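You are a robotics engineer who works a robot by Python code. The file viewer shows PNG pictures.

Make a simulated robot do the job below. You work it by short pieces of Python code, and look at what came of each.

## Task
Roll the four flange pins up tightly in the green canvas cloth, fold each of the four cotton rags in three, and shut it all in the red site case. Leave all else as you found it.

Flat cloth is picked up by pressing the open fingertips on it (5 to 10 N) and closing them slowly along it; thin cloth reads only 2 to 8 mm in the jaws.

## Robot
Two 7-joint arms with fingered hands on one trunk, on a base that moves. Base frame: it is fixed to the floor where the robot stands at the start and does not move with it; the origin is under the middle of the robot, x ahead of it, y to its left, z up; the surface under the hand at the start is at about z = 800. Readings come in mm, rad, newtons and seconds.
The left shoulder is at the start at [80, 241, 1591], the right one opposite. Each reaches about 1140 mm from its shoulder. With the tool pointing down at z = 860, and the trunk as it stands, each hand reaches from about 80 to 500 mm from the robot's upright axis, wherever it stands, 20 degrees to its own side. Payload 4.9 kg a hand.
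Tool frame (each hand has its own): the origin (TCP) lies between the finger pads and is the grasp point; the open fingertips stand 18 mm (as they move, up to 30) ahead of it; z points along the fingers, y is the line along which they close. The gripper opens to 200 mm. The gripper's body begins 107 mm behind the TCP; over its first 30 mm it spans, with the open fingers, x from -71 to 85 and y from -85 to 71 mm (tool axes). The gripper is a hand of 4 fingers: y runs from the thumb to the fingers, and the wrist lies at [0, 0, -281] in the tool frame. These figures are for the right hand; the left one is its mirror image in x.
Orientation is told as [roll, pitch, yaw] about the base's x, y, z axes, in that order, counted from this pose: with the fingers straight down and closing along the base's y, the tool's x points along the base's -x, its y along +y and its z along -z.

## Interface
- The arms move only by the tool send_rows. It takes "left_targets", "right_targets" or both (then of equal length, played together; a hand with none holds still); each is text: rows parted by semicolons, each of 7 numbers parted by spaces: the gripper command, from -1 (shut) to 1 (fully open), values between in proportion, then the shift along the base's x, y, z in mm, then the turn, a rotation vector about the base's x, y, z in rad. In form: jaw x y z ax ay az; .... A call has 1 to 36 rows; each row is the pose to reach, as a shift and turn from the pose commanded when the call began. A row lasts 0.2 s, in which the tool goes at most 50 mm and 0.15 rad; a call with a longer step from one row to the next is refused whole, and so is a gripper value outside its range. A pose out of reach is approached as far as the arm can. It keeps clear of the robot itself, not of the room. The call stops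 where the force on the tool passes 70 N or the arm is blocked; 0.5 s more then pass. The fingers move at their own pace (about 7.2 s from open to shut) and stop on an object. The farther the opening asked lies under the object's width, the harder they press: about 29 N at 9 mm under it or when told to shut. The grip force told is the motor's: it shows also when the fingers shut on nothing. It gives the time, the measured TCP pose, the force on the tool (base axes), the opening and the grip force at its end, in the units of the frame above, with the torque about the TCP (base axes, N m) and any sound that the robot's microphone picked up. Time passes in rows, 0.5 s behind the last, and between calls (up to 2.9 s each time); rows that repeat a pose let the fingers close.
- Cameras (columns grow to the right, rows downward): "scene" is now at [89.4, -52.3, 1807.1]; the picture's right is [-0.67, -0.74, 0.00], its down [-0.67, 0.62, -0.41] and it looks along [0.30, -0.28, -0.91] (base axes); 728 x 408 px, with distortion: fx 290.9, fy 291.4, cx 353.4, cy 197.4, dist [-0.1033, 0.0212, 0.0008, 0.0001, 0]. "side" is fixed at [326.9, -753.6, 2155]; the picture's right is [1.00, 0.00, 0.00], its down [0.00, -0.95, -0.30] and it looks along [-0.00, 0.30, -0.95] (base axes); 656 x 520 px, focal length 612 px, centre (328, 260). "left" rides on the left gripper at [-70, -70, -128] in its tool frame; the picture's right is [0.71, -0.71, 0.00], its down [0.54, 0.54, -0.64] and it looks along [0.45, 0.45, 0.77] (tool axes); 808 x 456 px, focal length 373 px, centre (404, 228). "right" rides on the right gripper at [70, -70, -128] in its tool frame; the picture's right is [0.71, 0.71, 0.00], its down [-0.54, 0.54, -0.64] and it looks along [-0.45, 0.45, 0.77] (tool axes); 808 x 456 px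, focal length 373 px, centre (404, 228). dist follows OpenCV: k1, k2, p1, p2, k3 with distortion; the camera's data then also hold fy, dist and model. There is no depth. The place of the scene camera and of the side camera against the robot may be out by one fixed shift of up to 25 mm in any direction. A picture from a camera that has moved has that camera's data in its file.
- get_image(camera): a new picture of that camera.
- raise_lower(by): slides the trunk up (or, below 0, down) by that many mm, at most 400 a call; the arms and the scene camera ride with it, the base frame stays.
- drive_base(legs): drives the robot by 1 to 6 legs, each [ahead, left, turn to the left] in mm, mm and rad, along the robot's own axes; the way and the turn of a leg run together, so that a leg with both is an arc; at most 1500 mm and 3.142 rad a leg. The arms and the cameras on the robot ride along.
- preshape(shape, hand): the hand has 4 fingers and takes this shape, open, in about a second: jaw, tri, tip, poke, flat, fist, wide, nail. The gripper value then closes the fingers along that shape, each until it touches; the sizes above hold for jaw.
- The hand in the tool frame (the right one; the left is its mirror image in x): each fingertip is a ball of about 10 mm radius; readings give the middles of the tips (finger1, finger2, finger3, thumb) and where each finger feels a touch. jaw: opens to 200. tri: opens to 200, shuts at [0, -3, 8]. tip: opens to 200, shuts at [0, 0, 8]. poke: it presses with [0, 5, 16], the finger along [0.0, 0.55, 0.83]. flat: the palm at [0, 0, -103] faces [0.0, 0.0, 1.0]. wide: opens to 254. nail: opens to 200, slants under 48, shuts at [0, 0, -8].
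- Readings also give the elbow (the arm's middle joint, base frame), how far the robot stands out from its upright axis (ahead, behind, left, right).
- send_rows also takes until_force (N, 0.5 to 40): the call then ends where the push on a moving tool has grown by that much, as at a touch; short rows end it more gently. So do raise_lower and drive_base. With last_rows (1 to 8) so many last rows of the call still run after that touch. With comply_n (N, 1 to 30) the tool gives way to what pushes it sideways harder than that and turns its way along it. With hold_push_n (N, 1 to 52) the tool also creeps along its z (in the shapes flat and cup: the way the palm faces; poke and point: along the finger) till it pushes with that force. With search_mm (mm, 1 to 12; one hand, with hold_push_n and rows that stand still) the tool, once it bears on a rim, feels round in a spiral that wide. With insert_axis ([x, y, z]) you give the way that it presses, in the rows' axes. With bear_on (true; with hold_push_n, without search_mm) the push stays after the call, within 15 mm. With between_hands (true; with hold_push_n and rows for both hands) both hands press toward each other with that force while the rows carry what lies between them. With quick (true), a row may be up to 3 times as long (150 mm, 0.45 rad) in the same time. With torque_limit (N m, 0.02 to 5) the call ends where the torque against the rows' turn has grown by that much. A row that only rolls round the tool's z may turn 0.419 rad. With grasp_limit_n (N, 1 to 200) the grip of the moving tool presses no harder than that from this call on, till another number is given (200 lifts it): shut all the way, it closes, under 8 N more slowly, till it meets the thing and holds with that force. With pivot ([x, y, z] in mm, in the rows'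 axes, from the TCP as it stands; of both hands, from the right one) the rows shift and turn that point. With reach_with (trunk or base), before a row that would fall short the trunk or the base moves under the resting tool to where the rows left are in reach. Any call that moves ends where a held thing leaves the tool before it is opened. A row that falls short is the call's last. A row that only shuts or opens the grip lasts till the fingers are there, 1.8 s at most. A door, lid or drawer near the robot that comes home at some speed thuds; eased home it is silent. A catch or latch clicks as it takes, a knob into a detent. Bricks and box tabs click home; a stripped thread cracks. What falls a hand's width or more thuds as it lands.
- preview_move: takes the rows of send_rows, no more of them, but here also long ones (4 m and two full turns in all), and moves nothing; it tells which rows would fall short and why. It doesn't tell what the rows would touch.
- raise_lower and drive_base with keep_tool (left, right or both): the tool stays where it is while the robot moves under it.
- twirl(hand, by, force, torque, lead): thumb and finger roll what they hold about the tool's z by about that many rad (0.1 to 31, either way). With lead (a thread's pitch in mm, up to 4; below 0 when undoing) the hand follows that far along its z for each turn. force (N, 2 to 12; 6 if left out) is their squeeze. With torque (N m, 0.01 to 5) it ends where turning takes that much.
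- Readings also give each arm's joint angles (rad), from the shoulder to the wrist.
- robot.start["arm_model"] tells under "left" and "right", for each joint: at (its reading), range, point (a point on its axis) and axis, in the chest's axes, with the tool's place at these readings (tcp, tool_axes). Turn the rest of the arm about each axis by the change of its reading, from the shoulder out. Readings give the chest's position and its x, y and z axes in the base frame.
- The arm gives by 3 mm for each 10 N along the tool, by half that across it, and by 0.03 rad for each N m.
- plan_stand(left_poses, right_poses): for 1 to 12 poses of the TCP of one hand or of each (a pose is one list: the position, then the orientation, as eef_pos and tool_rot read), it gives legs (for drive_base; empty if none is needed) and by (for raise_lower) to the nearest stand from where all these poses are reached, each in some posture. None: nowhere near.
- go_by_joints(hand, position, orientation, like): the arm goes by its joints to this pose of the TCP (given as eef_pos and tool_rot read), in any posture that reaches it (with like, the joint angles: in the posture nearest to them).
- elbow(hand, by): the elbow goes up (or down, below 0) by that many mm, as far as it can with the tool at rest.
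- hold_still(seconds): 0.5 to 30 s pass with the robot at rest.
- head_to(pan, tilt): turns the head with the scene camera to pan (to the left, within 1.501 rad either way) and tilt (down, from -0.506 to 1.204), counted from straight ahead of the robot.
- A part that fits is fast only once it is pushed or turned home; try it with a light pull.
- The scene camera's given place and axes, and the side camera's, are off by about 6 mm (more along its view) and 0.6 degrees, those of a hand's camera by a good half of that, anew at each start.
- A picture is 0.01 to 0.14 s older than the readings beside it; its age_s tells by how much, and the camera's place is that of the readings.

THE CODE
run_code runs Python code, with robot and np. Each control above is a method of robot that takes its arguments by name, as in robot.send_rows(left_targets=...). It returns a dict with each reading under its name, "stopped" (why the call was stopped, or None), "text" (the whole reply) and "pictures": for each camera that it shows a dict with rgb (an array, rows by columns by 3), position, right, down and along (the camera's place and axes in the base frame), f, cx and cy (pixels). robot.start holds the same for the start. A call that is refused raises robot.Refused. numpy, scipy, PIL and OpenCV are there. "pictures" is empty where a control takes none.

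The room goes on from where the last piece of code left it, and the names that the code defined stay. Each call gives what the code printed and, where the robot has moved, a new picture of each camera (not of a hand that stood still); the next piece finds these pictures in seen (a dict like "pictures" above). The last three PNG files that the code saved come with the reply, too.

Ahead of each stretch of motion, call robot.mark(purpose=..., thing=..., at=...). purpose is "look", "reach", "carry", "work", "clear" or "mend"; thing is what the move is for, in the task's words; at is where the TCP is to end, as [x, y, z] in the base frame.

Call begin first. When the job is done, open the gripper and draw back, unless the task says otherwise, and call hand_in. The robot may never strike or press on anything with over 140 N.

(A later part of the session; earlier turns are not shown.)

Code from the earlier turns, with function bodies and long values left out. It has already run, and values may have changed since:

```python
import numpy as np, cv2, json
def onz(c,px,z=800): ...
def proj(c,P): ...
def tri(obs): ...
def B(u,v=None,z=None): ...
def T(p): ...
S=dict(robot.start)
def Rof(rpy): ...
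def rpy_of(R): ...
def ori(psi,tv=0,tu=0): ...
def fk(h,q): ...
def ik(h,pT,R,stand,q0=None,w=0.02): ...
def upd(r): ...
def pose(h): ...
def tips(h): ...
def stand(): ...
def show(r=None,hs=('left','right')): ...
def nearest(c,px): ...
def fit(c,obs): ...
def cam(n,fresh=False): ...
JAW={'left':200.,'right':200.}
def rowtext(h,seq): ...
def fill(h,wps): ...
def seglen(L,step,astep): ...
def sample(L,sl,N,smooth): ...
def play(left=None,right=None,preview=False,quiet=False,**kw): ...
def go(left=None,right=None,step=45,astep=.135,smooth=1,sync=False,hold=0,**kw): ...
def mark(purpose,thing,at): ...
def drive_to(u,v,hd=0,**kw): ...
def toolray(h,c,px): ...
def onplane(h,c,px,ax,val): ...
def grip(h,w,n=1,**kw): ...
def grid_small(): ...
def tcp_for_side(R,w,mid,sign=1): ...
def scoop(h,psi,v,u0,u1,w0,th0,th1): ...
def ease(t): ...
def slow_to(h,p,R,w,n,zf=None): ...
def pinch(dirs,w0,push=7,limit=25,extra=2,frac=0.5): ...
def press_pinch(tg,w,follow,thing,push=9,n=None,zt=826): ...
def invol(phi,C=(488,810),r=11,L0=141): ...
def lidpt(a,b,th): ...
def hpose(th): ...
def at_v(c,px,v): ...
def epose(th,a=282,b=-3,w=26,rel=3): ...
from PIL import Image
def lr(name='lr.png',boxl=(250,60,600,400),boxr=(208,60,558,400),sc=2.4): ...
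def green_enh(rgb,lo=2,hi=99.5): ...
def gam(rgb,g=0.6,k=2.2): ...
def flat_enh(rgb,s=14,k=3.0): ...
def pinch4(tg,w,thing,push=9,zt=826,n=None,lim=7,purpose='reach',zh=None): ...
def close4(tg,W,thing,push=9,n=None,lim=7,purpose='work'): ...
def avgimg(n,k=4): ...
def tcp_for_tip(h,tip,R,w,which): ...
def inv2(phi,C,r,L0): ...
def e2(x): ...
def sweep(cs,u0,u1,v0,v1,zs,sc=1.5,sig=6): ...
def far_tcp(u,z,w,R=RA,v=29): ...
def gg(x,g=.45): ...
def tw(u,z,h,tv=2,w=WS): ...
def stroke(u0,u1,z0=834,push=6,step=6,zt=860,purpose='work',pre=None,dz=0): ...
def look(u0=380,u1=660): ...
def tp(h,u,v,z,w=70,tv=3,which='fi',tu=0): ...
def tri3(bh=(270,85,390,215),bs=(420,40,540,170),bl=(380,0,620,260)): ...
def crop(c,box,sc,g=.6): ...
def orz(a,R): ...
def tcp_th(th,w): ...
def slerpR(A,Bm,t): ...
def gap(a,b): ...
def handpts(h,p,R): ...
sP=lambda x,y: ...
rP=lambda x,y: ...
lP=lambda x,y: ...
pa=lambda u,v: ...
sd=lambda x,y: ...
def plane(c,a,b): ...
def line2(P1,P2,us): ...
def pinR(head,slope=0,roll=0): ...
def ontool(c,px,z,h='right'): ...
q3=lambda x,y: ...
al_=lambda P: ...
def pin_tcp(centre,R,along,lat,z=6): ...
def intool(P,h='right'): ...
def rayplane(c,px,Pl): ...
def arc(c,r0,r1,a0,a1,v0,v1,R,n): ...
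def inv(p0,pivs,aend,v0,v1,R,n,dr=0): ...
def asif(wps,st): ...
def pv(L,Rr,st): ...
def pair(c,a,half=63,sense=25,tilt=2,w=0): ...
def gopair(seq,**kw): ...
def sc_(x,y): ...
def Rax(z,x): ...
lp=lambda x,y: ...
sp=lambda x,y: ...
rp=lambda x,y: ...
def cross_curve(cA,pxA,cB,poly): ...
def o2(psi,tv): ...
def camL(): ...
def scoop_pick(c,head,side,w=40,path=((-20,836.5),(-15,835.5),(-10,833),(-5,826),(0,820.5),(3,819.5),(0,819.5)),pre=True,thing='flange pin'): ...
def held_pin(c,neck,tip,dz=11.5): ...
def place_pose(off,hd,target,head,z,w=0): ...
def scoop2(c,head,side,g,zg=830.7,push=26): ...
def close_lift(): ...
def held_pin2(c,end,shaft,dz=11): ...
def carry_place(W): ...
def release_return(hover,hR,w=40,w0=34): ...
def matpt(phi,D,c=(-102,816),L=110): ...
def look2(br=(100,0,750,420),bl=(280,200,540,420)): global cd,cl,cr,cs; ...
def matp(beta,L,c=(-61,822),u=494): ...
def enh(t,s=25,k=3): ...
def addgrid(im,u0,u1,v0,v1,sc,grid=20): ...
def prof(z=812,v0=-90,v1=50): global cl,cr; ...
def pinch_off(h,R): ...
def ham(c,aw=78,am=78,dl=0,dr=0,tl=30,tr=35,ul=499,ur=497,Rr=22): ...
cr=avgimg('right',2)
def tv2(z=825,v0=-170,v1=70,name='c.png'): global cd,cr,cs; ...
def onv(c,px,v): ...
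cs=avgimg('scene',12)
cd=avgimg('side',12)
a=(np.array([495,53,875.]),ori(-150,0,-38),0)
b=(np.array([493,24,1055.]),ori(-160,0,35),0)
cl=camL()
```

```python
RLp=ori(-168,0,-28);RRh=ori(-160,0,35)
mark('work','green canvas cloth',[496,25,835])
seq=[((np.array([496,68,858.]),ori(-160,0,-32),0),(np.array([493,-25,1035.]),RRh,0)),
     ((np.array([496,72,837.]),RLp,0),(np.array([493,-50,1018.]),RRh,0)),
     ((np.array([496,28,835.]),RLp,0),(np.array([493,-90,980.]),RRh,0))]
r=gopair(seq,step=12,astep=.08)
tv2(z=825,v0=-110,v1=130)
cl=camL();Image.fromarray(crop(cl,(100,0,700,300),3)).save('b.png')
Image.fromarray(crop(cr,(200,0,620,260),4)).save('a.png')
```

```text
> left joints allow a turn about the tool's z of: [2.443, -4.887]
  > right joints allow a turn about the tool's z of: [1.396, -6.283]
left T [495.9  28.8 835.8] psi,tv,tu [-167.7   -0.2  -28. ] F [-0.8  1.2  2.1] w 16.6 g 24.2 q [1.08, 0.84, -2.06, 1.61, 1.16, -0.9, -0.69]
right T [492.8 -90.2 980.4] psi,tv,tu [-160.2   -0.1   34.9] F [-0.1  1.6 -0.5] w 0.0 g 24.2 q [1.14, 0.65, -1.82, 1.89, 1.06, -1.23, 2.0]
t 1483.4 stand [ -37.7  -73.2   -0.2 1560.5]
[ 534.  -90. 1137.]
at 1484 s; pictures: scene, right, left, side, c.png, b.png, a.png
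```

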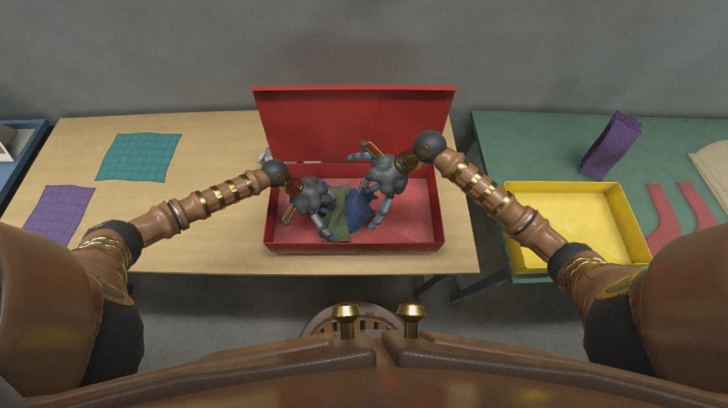

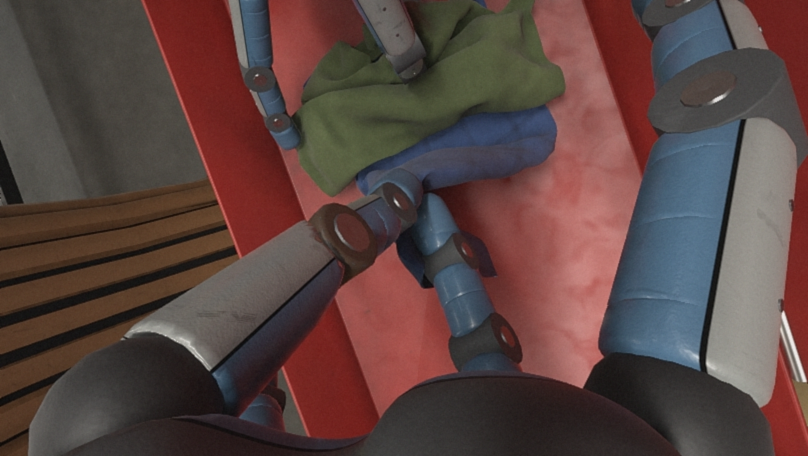

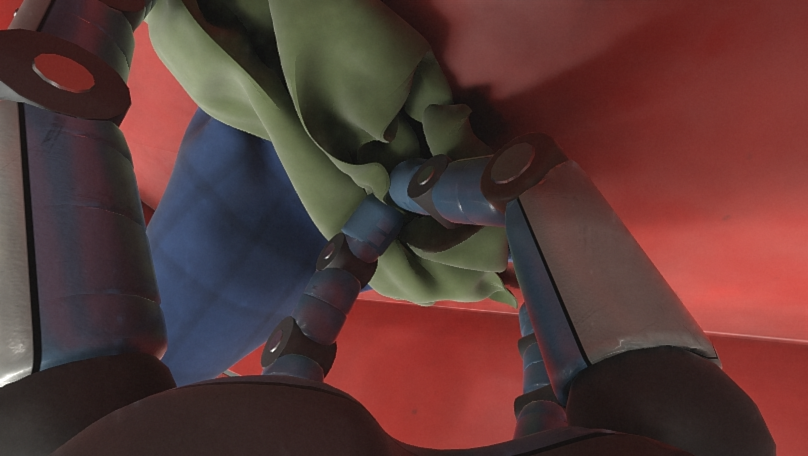

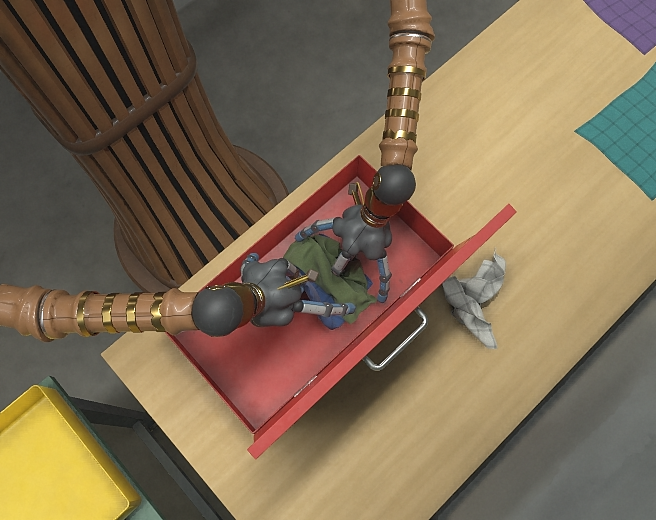

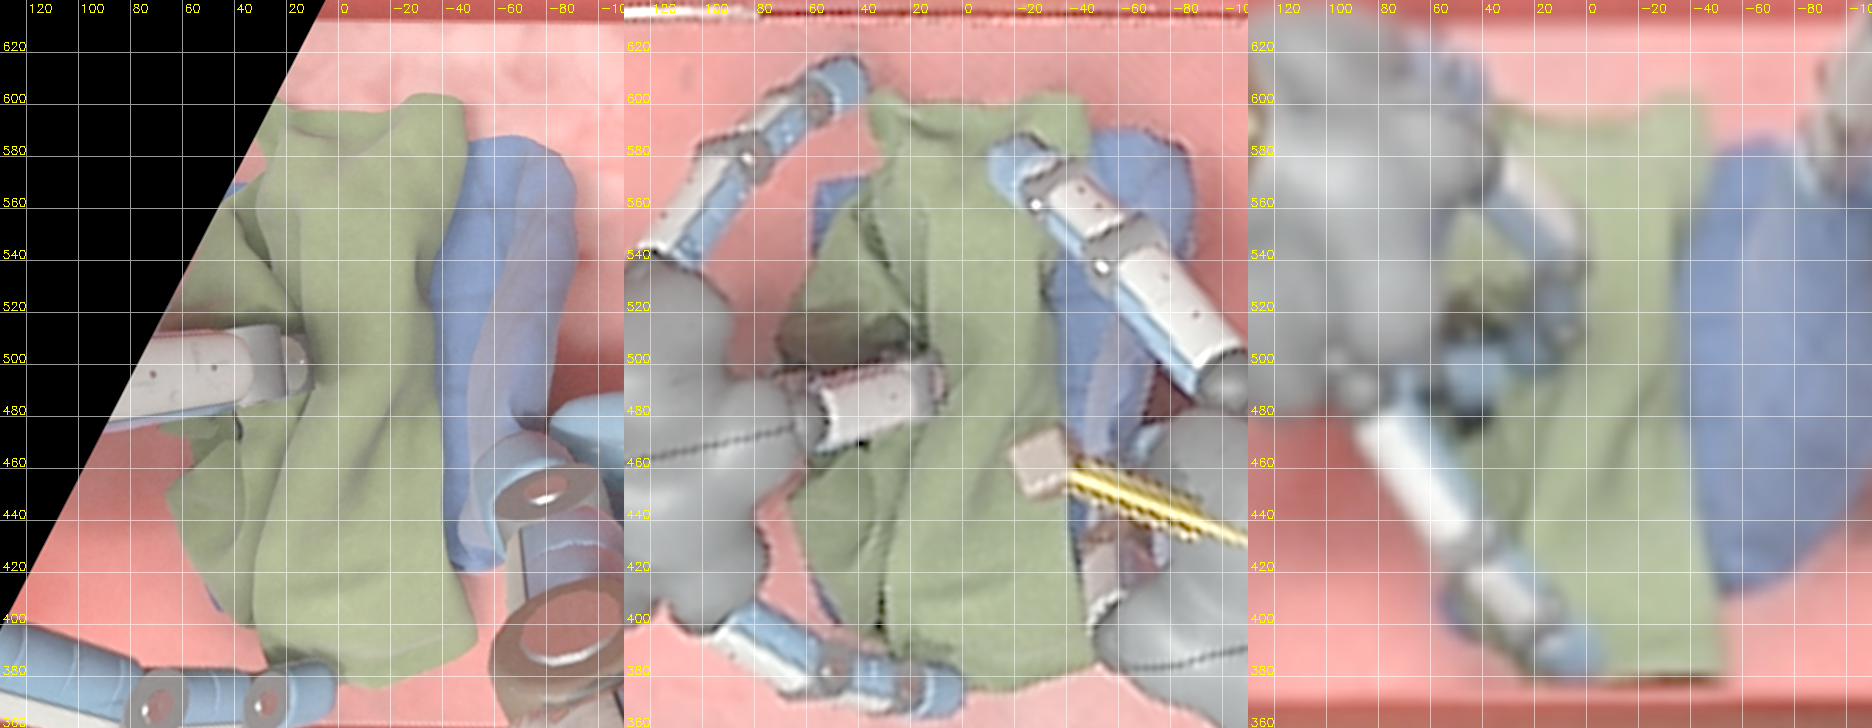

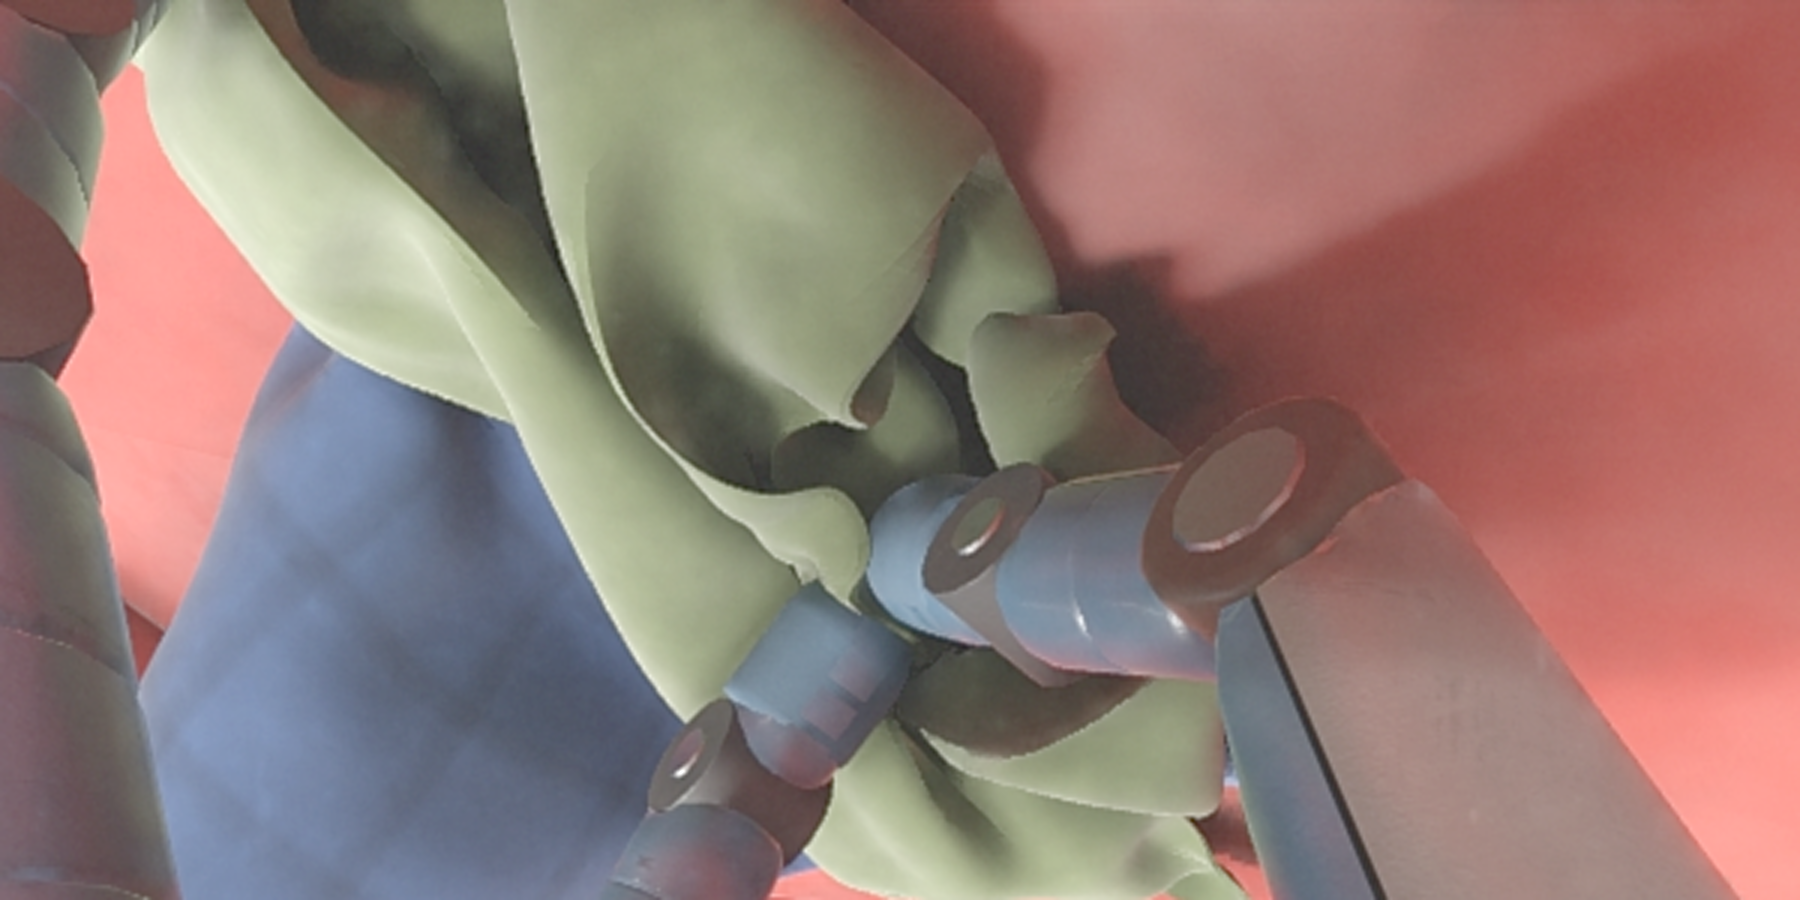

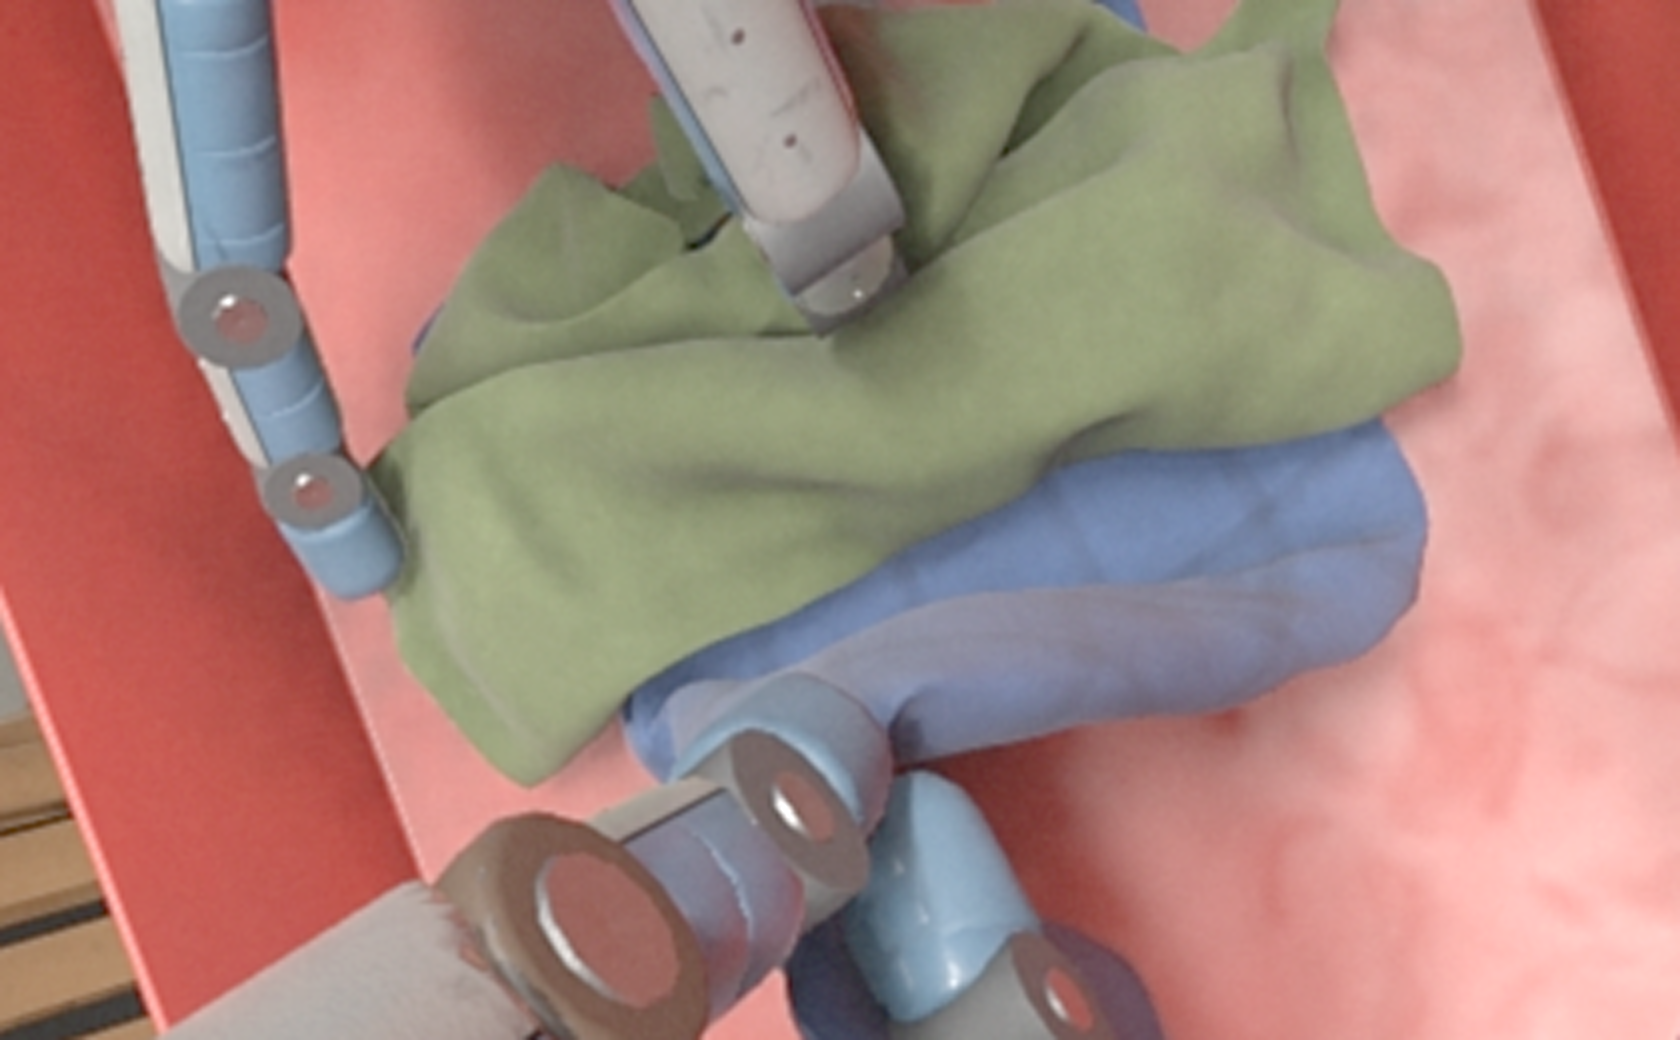

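```python
mark('work','green canvas cloth',[493,26,1057])
seq=[((np.array([497,34,870.]),ori(-160,0,-32),0),(np.array([494,-65,1000.]),RRh,0)),
     ((np.array([498,22,903.]),ori(-152,0,-40),0),(np.array([494,-32,1022.]),RRh,0)),
     ((np.array([498,29,898.]),ori(-152,0,-42),0),(np.array([493,-7,1035.]),RRh,0)),
     ((np.array([495,54,879.]),ori(-150,0,-38),0),(np.array([493,26,1057.]),RRh,0))]
r=gopair(seq,step=10,astep=.08)
tv2(z=835,v0=-80,v1=160)
cl=camL();Image.fromarray(crop(cl,(100,0,700,300),3)).save('b.png')
```

```text
> left joints allow a turn about the tool's z of: [2.269, -4.363]
  > right joints allow a turn about the tool's z of: [0.873, -6.283]
left T [495.2  53.6 877.9] psi,tv,tu [-150.6    0.3  -38.2] F [-1.7 -1.3 -0.4] w 15.8 g 24.1 q [1.24, 0.82, -2.02, 1.64, 1.39, -0.93, -0.66]
right T [ 492.6   26.3 1055.8] psi,tv,tu [-159.9    0.2   35.2] F [ 0.  -1.1 -3.4] w 0.0 g 23.7 q [0.78, 0.65, -1.59, 1.94, 0.99, -1.31, 2.26]
t 1487.9 stand [ -37.7  -73.2   -0.2 1560.1]
[ 534.   25. 1213.]
at 1490 s; pictures: scene, right, left, side, c.png, b.png
```

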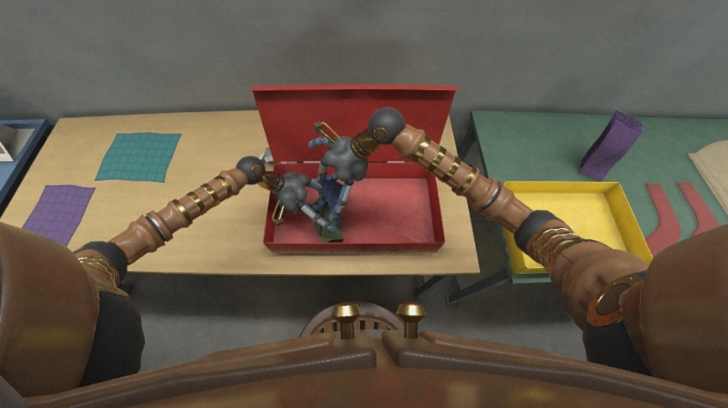

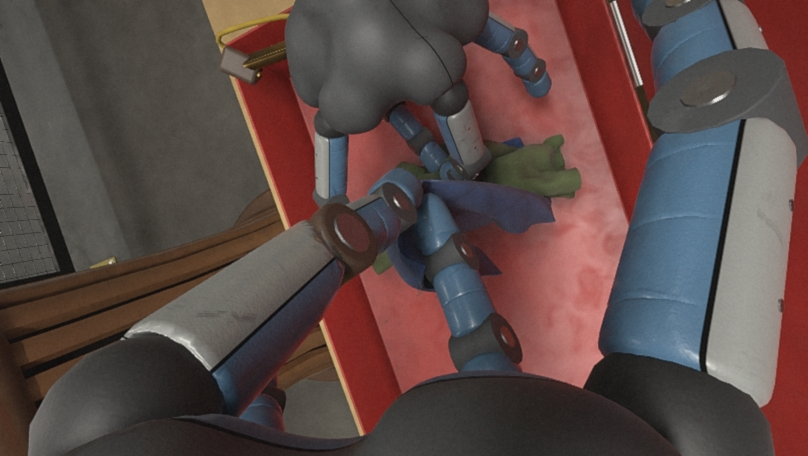

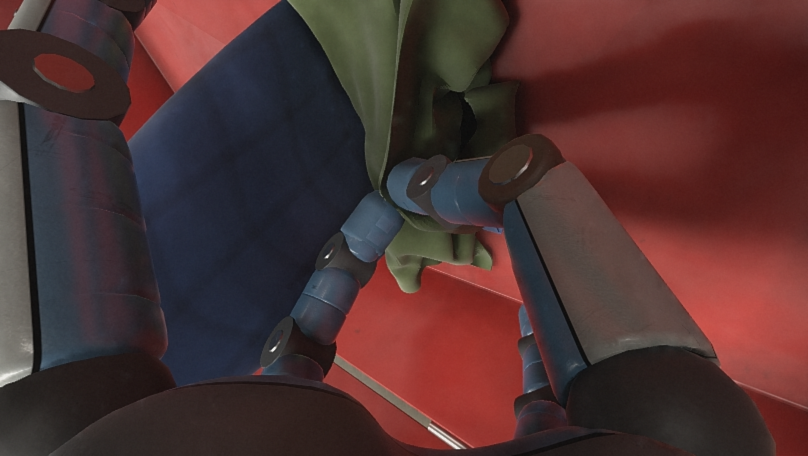

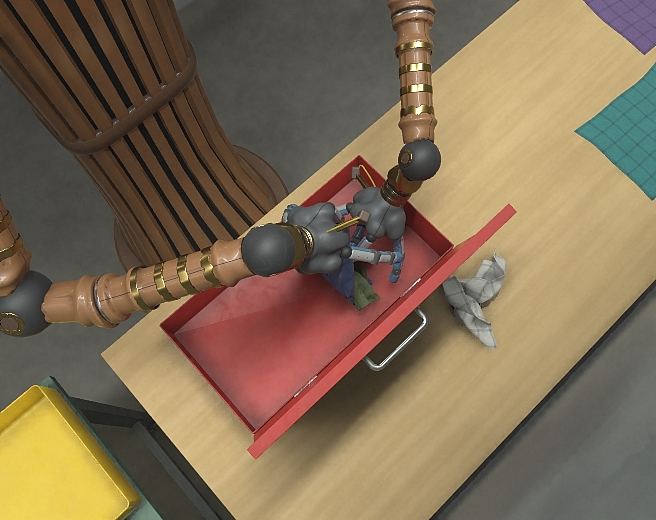

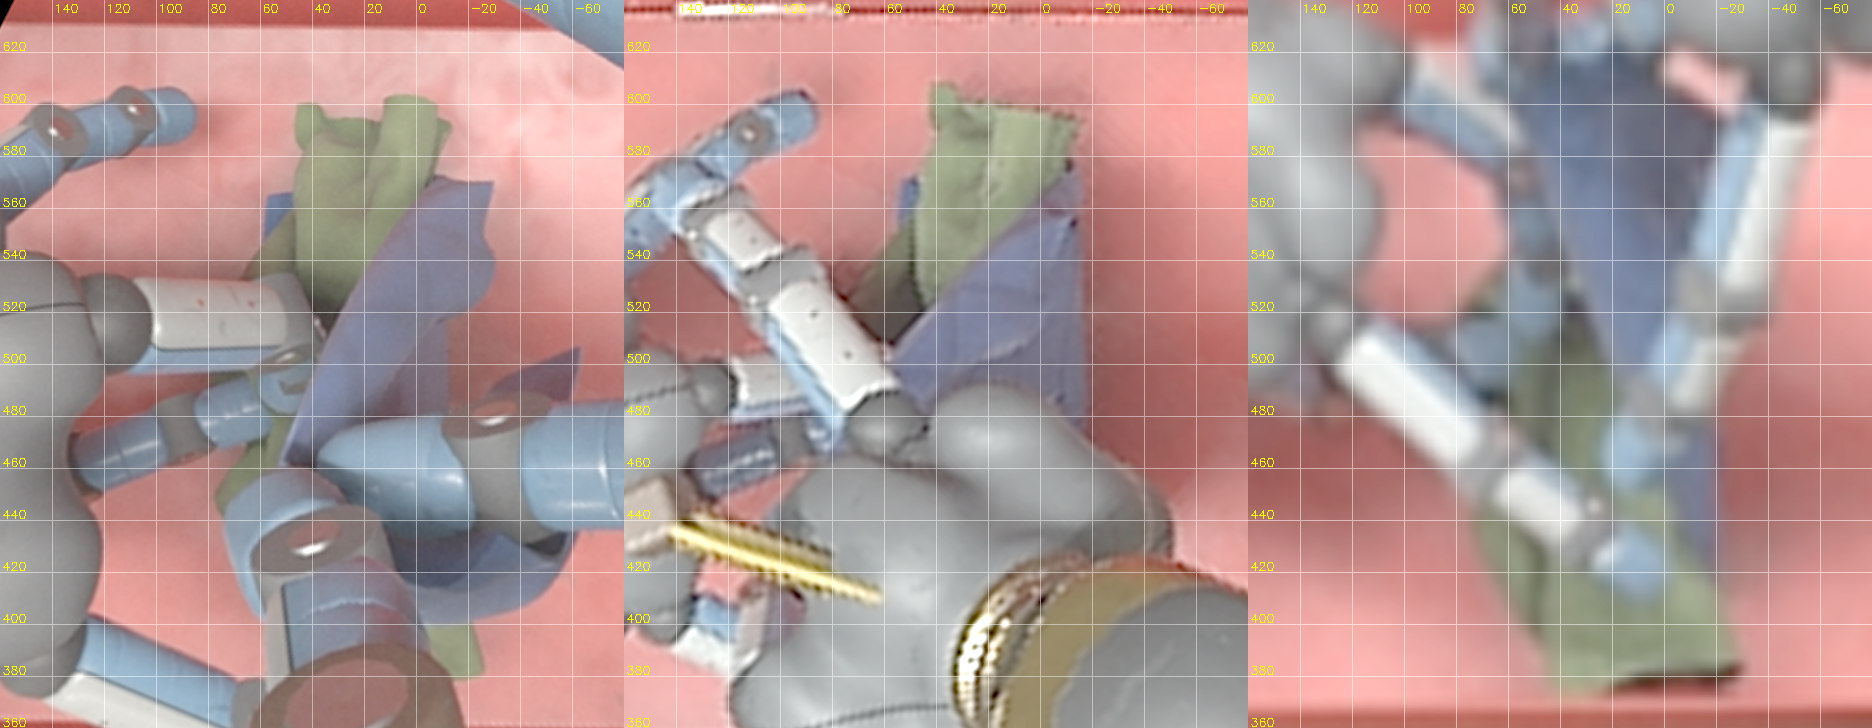

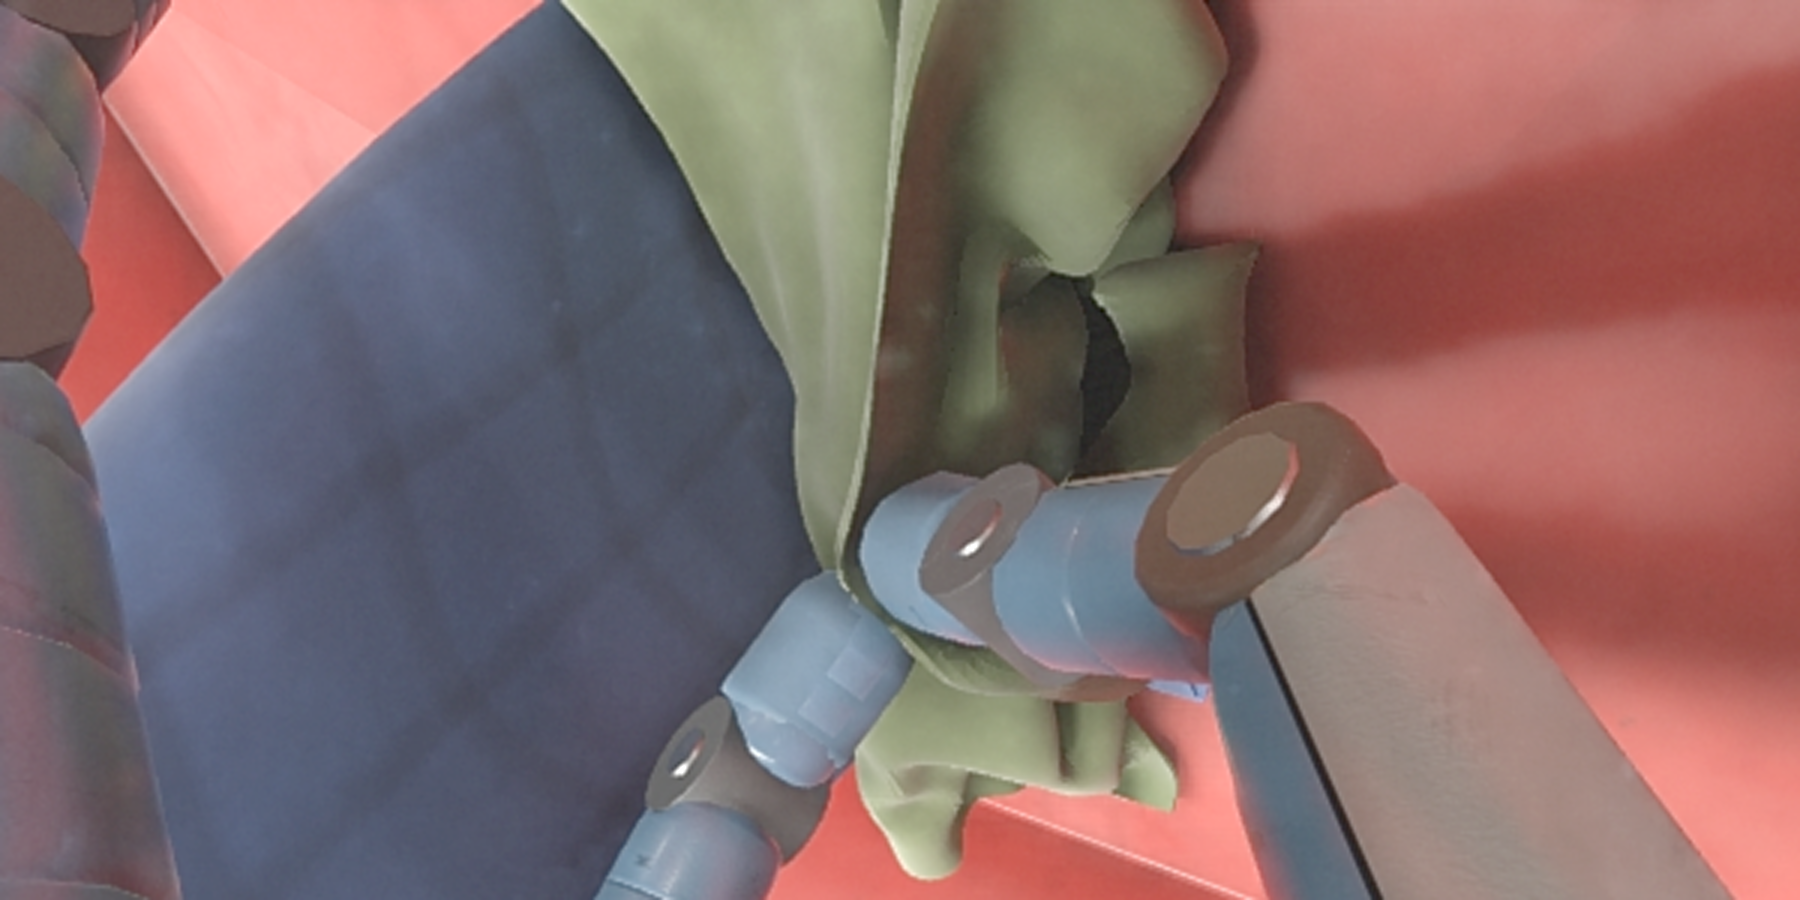

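```python
mark('work','green canvas cloth',[492,100,834])
go(left=[((494,80,868),ori(-149,0,-26),0),((492,96,846),ori(-148,0,-14),0),((492,101,833),ori(-148,0,-8),0)],step=12,quiet=True)
print(T(S['left_force']).round(1))
mark('clear','green canvas cloth',[490,270,1010])
Rq=ori(-148,0,-8)
play(left=[(np.array([492,101,833.]),Rq,26)]*3+[(np.array([492,101,842.]),Rq,26),(np.array([492,101,865.]),Rq,26)],quiet=True)
cl=camL();Image.fromarray(crop(cl,(100,0,700,350),3)).save('b.png')
r=go(left=[((490,104,950),ori(-148,0,-8),26),((475,190,985),ori(-185),26),((480,330,1000),ori(-225),26)],step=40)
tv2(z=825,v0=-70,v1=170)
cl=camL();Image.fromarray(crop(cl,(280,200,540,420),5)).save('a.png')
```

```text
[-1.2 -0.2 -0.6]
  > left joints allow a turn about the tool's z of: [1.571, -5.236]
left T [ 480.8  329.6 1000.1] psi,tv,tu [134.9   0.3  -0.4] F [-0.8  1.   0.4] w 25.2 g 0.1 q [1.23, 1.49, -2.18, 1.98, 1.22, -1.05, -1.49]
t 1496.4 stand [ -37.7  -73.2   -0.2 1559.5]
[ 535.   26. 1213.]
at 1496 s; pictures: scene, left, side, b.png, c.png, a.png
```

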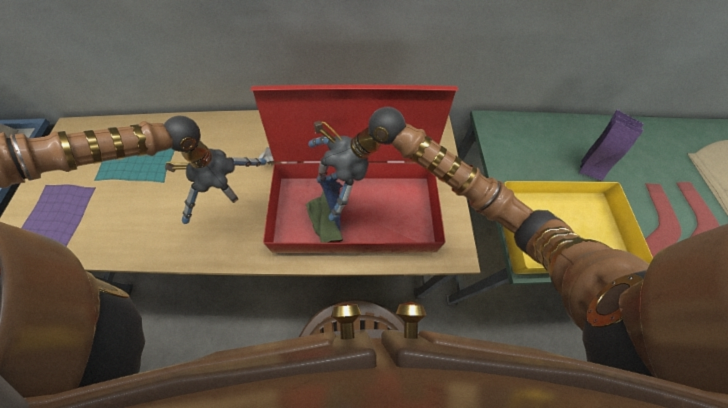

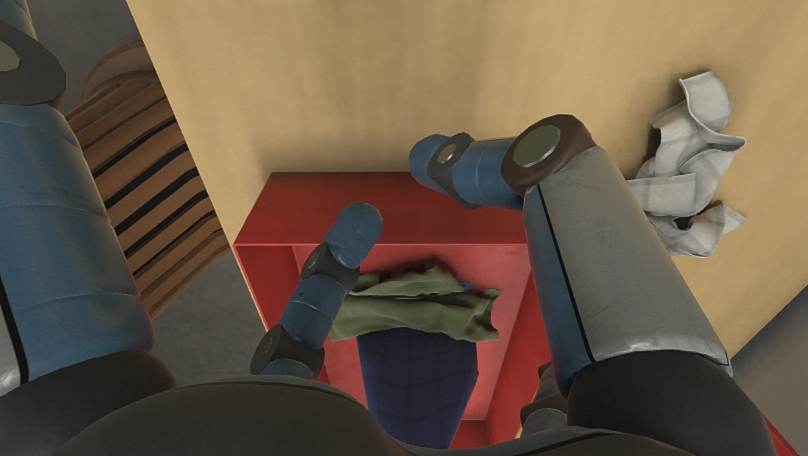

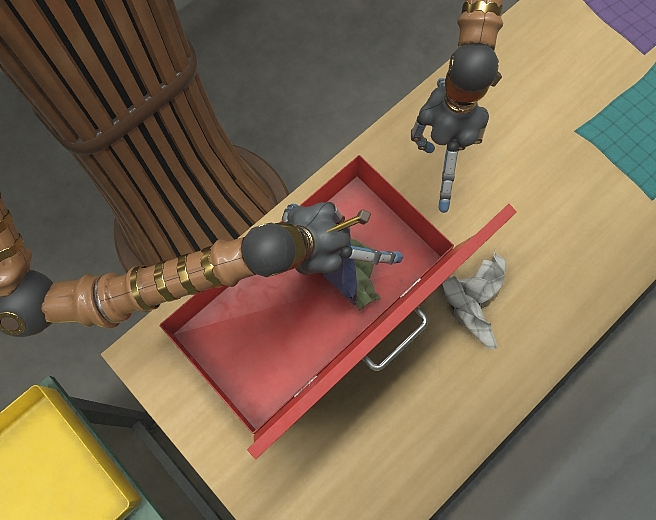

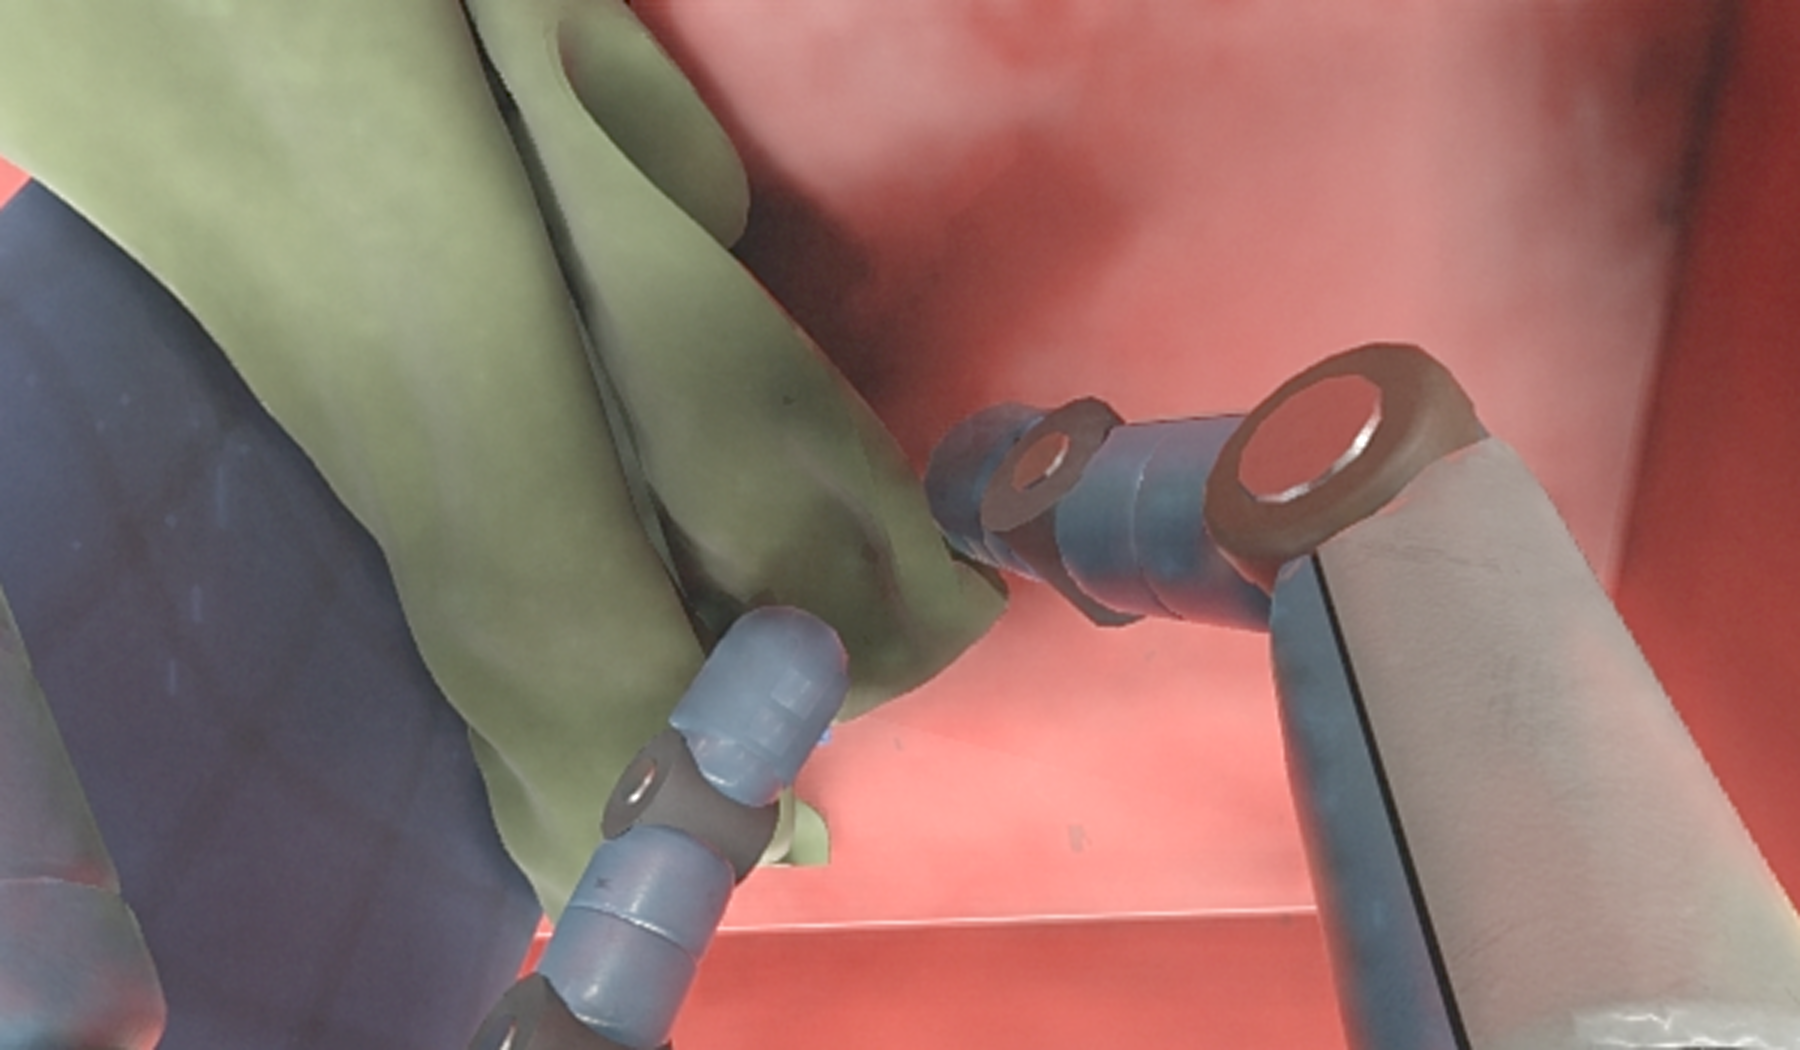

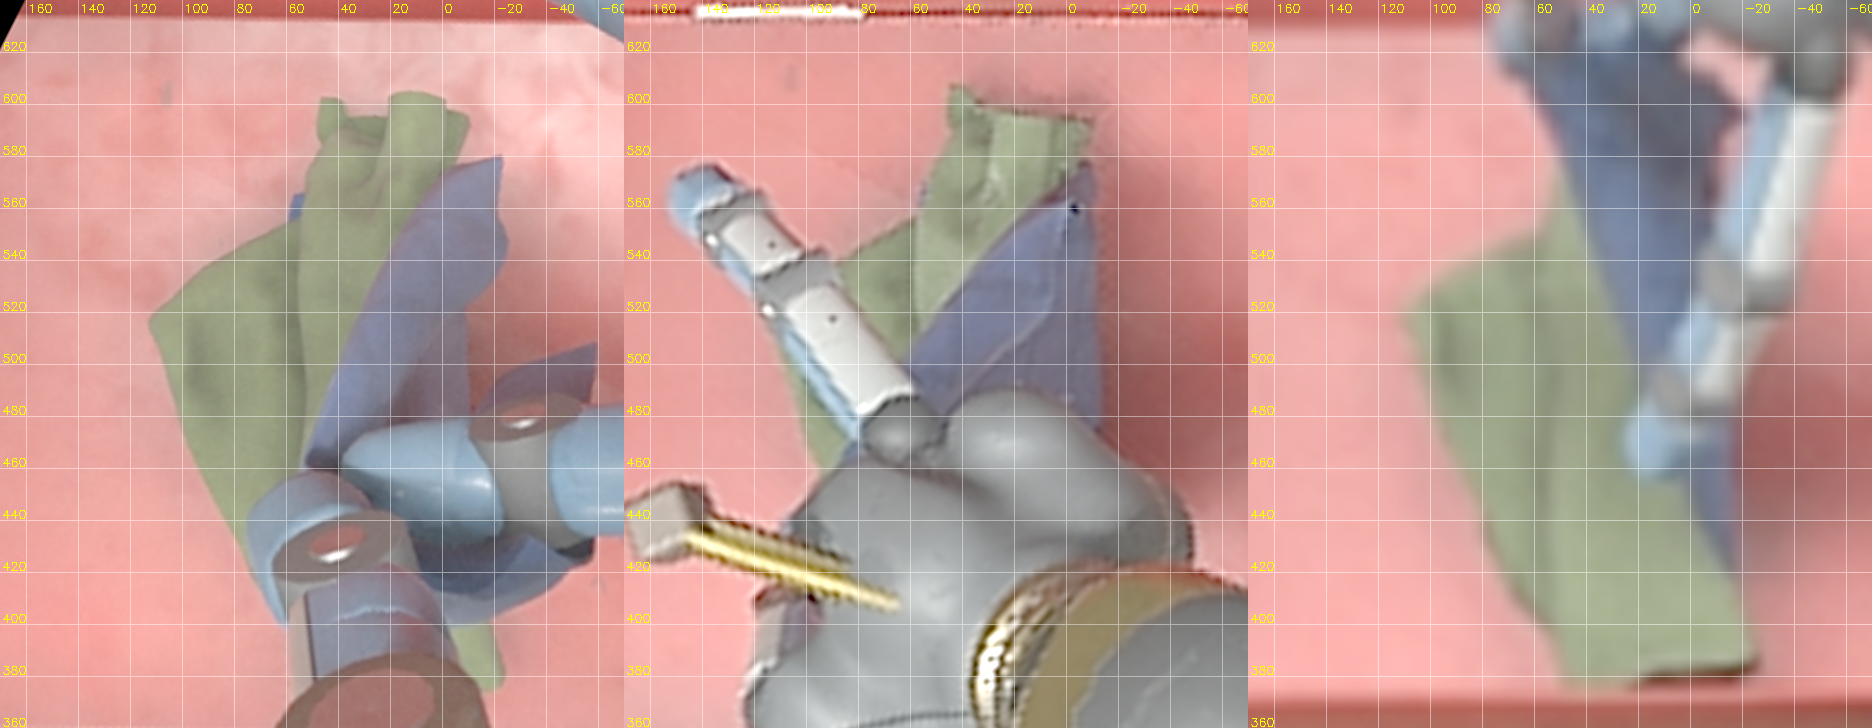

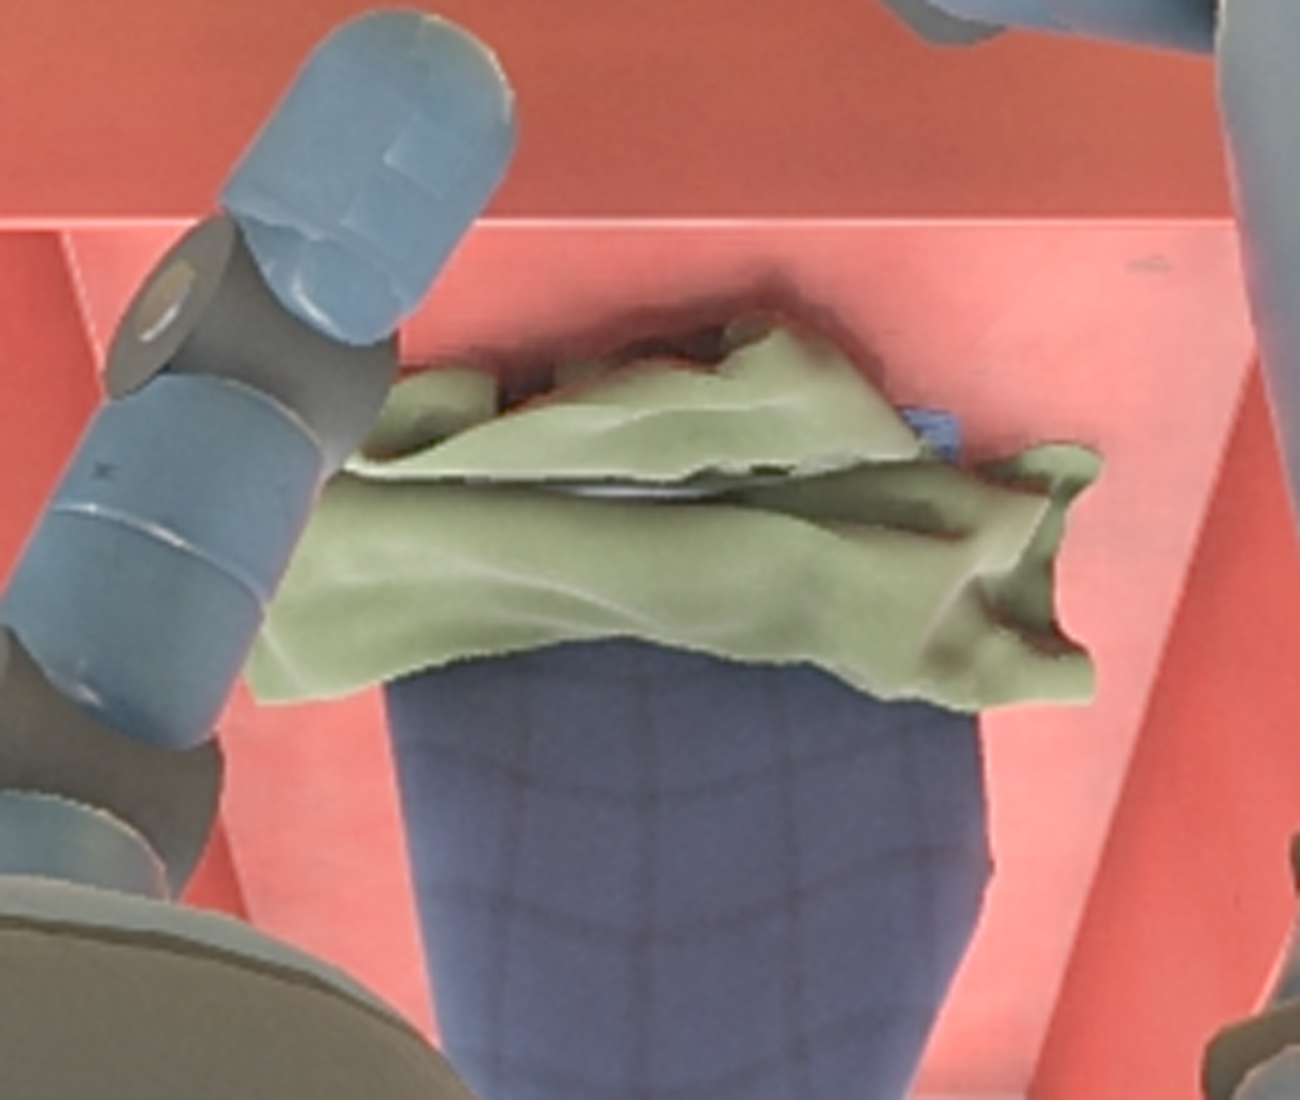

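```python
mark('mend','flange pins',[490,170,935])
upd(robot.preshape(shape='poke',hand='left'));JAW['left']=200
print(S['left_fingertips'],S.get('left_opening'))
cl=camL();cs=avgimg('scene',6);cd=avgimg('side',6)
Image.fromarray(gg(cl['rgb'],.6)).resize((1616,912)).save('a.png')
Image.fromarray(np.hstack([crop(cs,(150,100,290,240),6,.6),crop(cd,(400,40,540,220),840/180,.6)])).save('b.png')
```

```text
[[-32.4, 0.3, -33.6], [0.0, 32.3, -34.8], [31.0, 0.5, -33.6], [-0.5, 1.2, 6.8]] None
at 1498 s; pictures: scene, left, side, a.png, b.png
```

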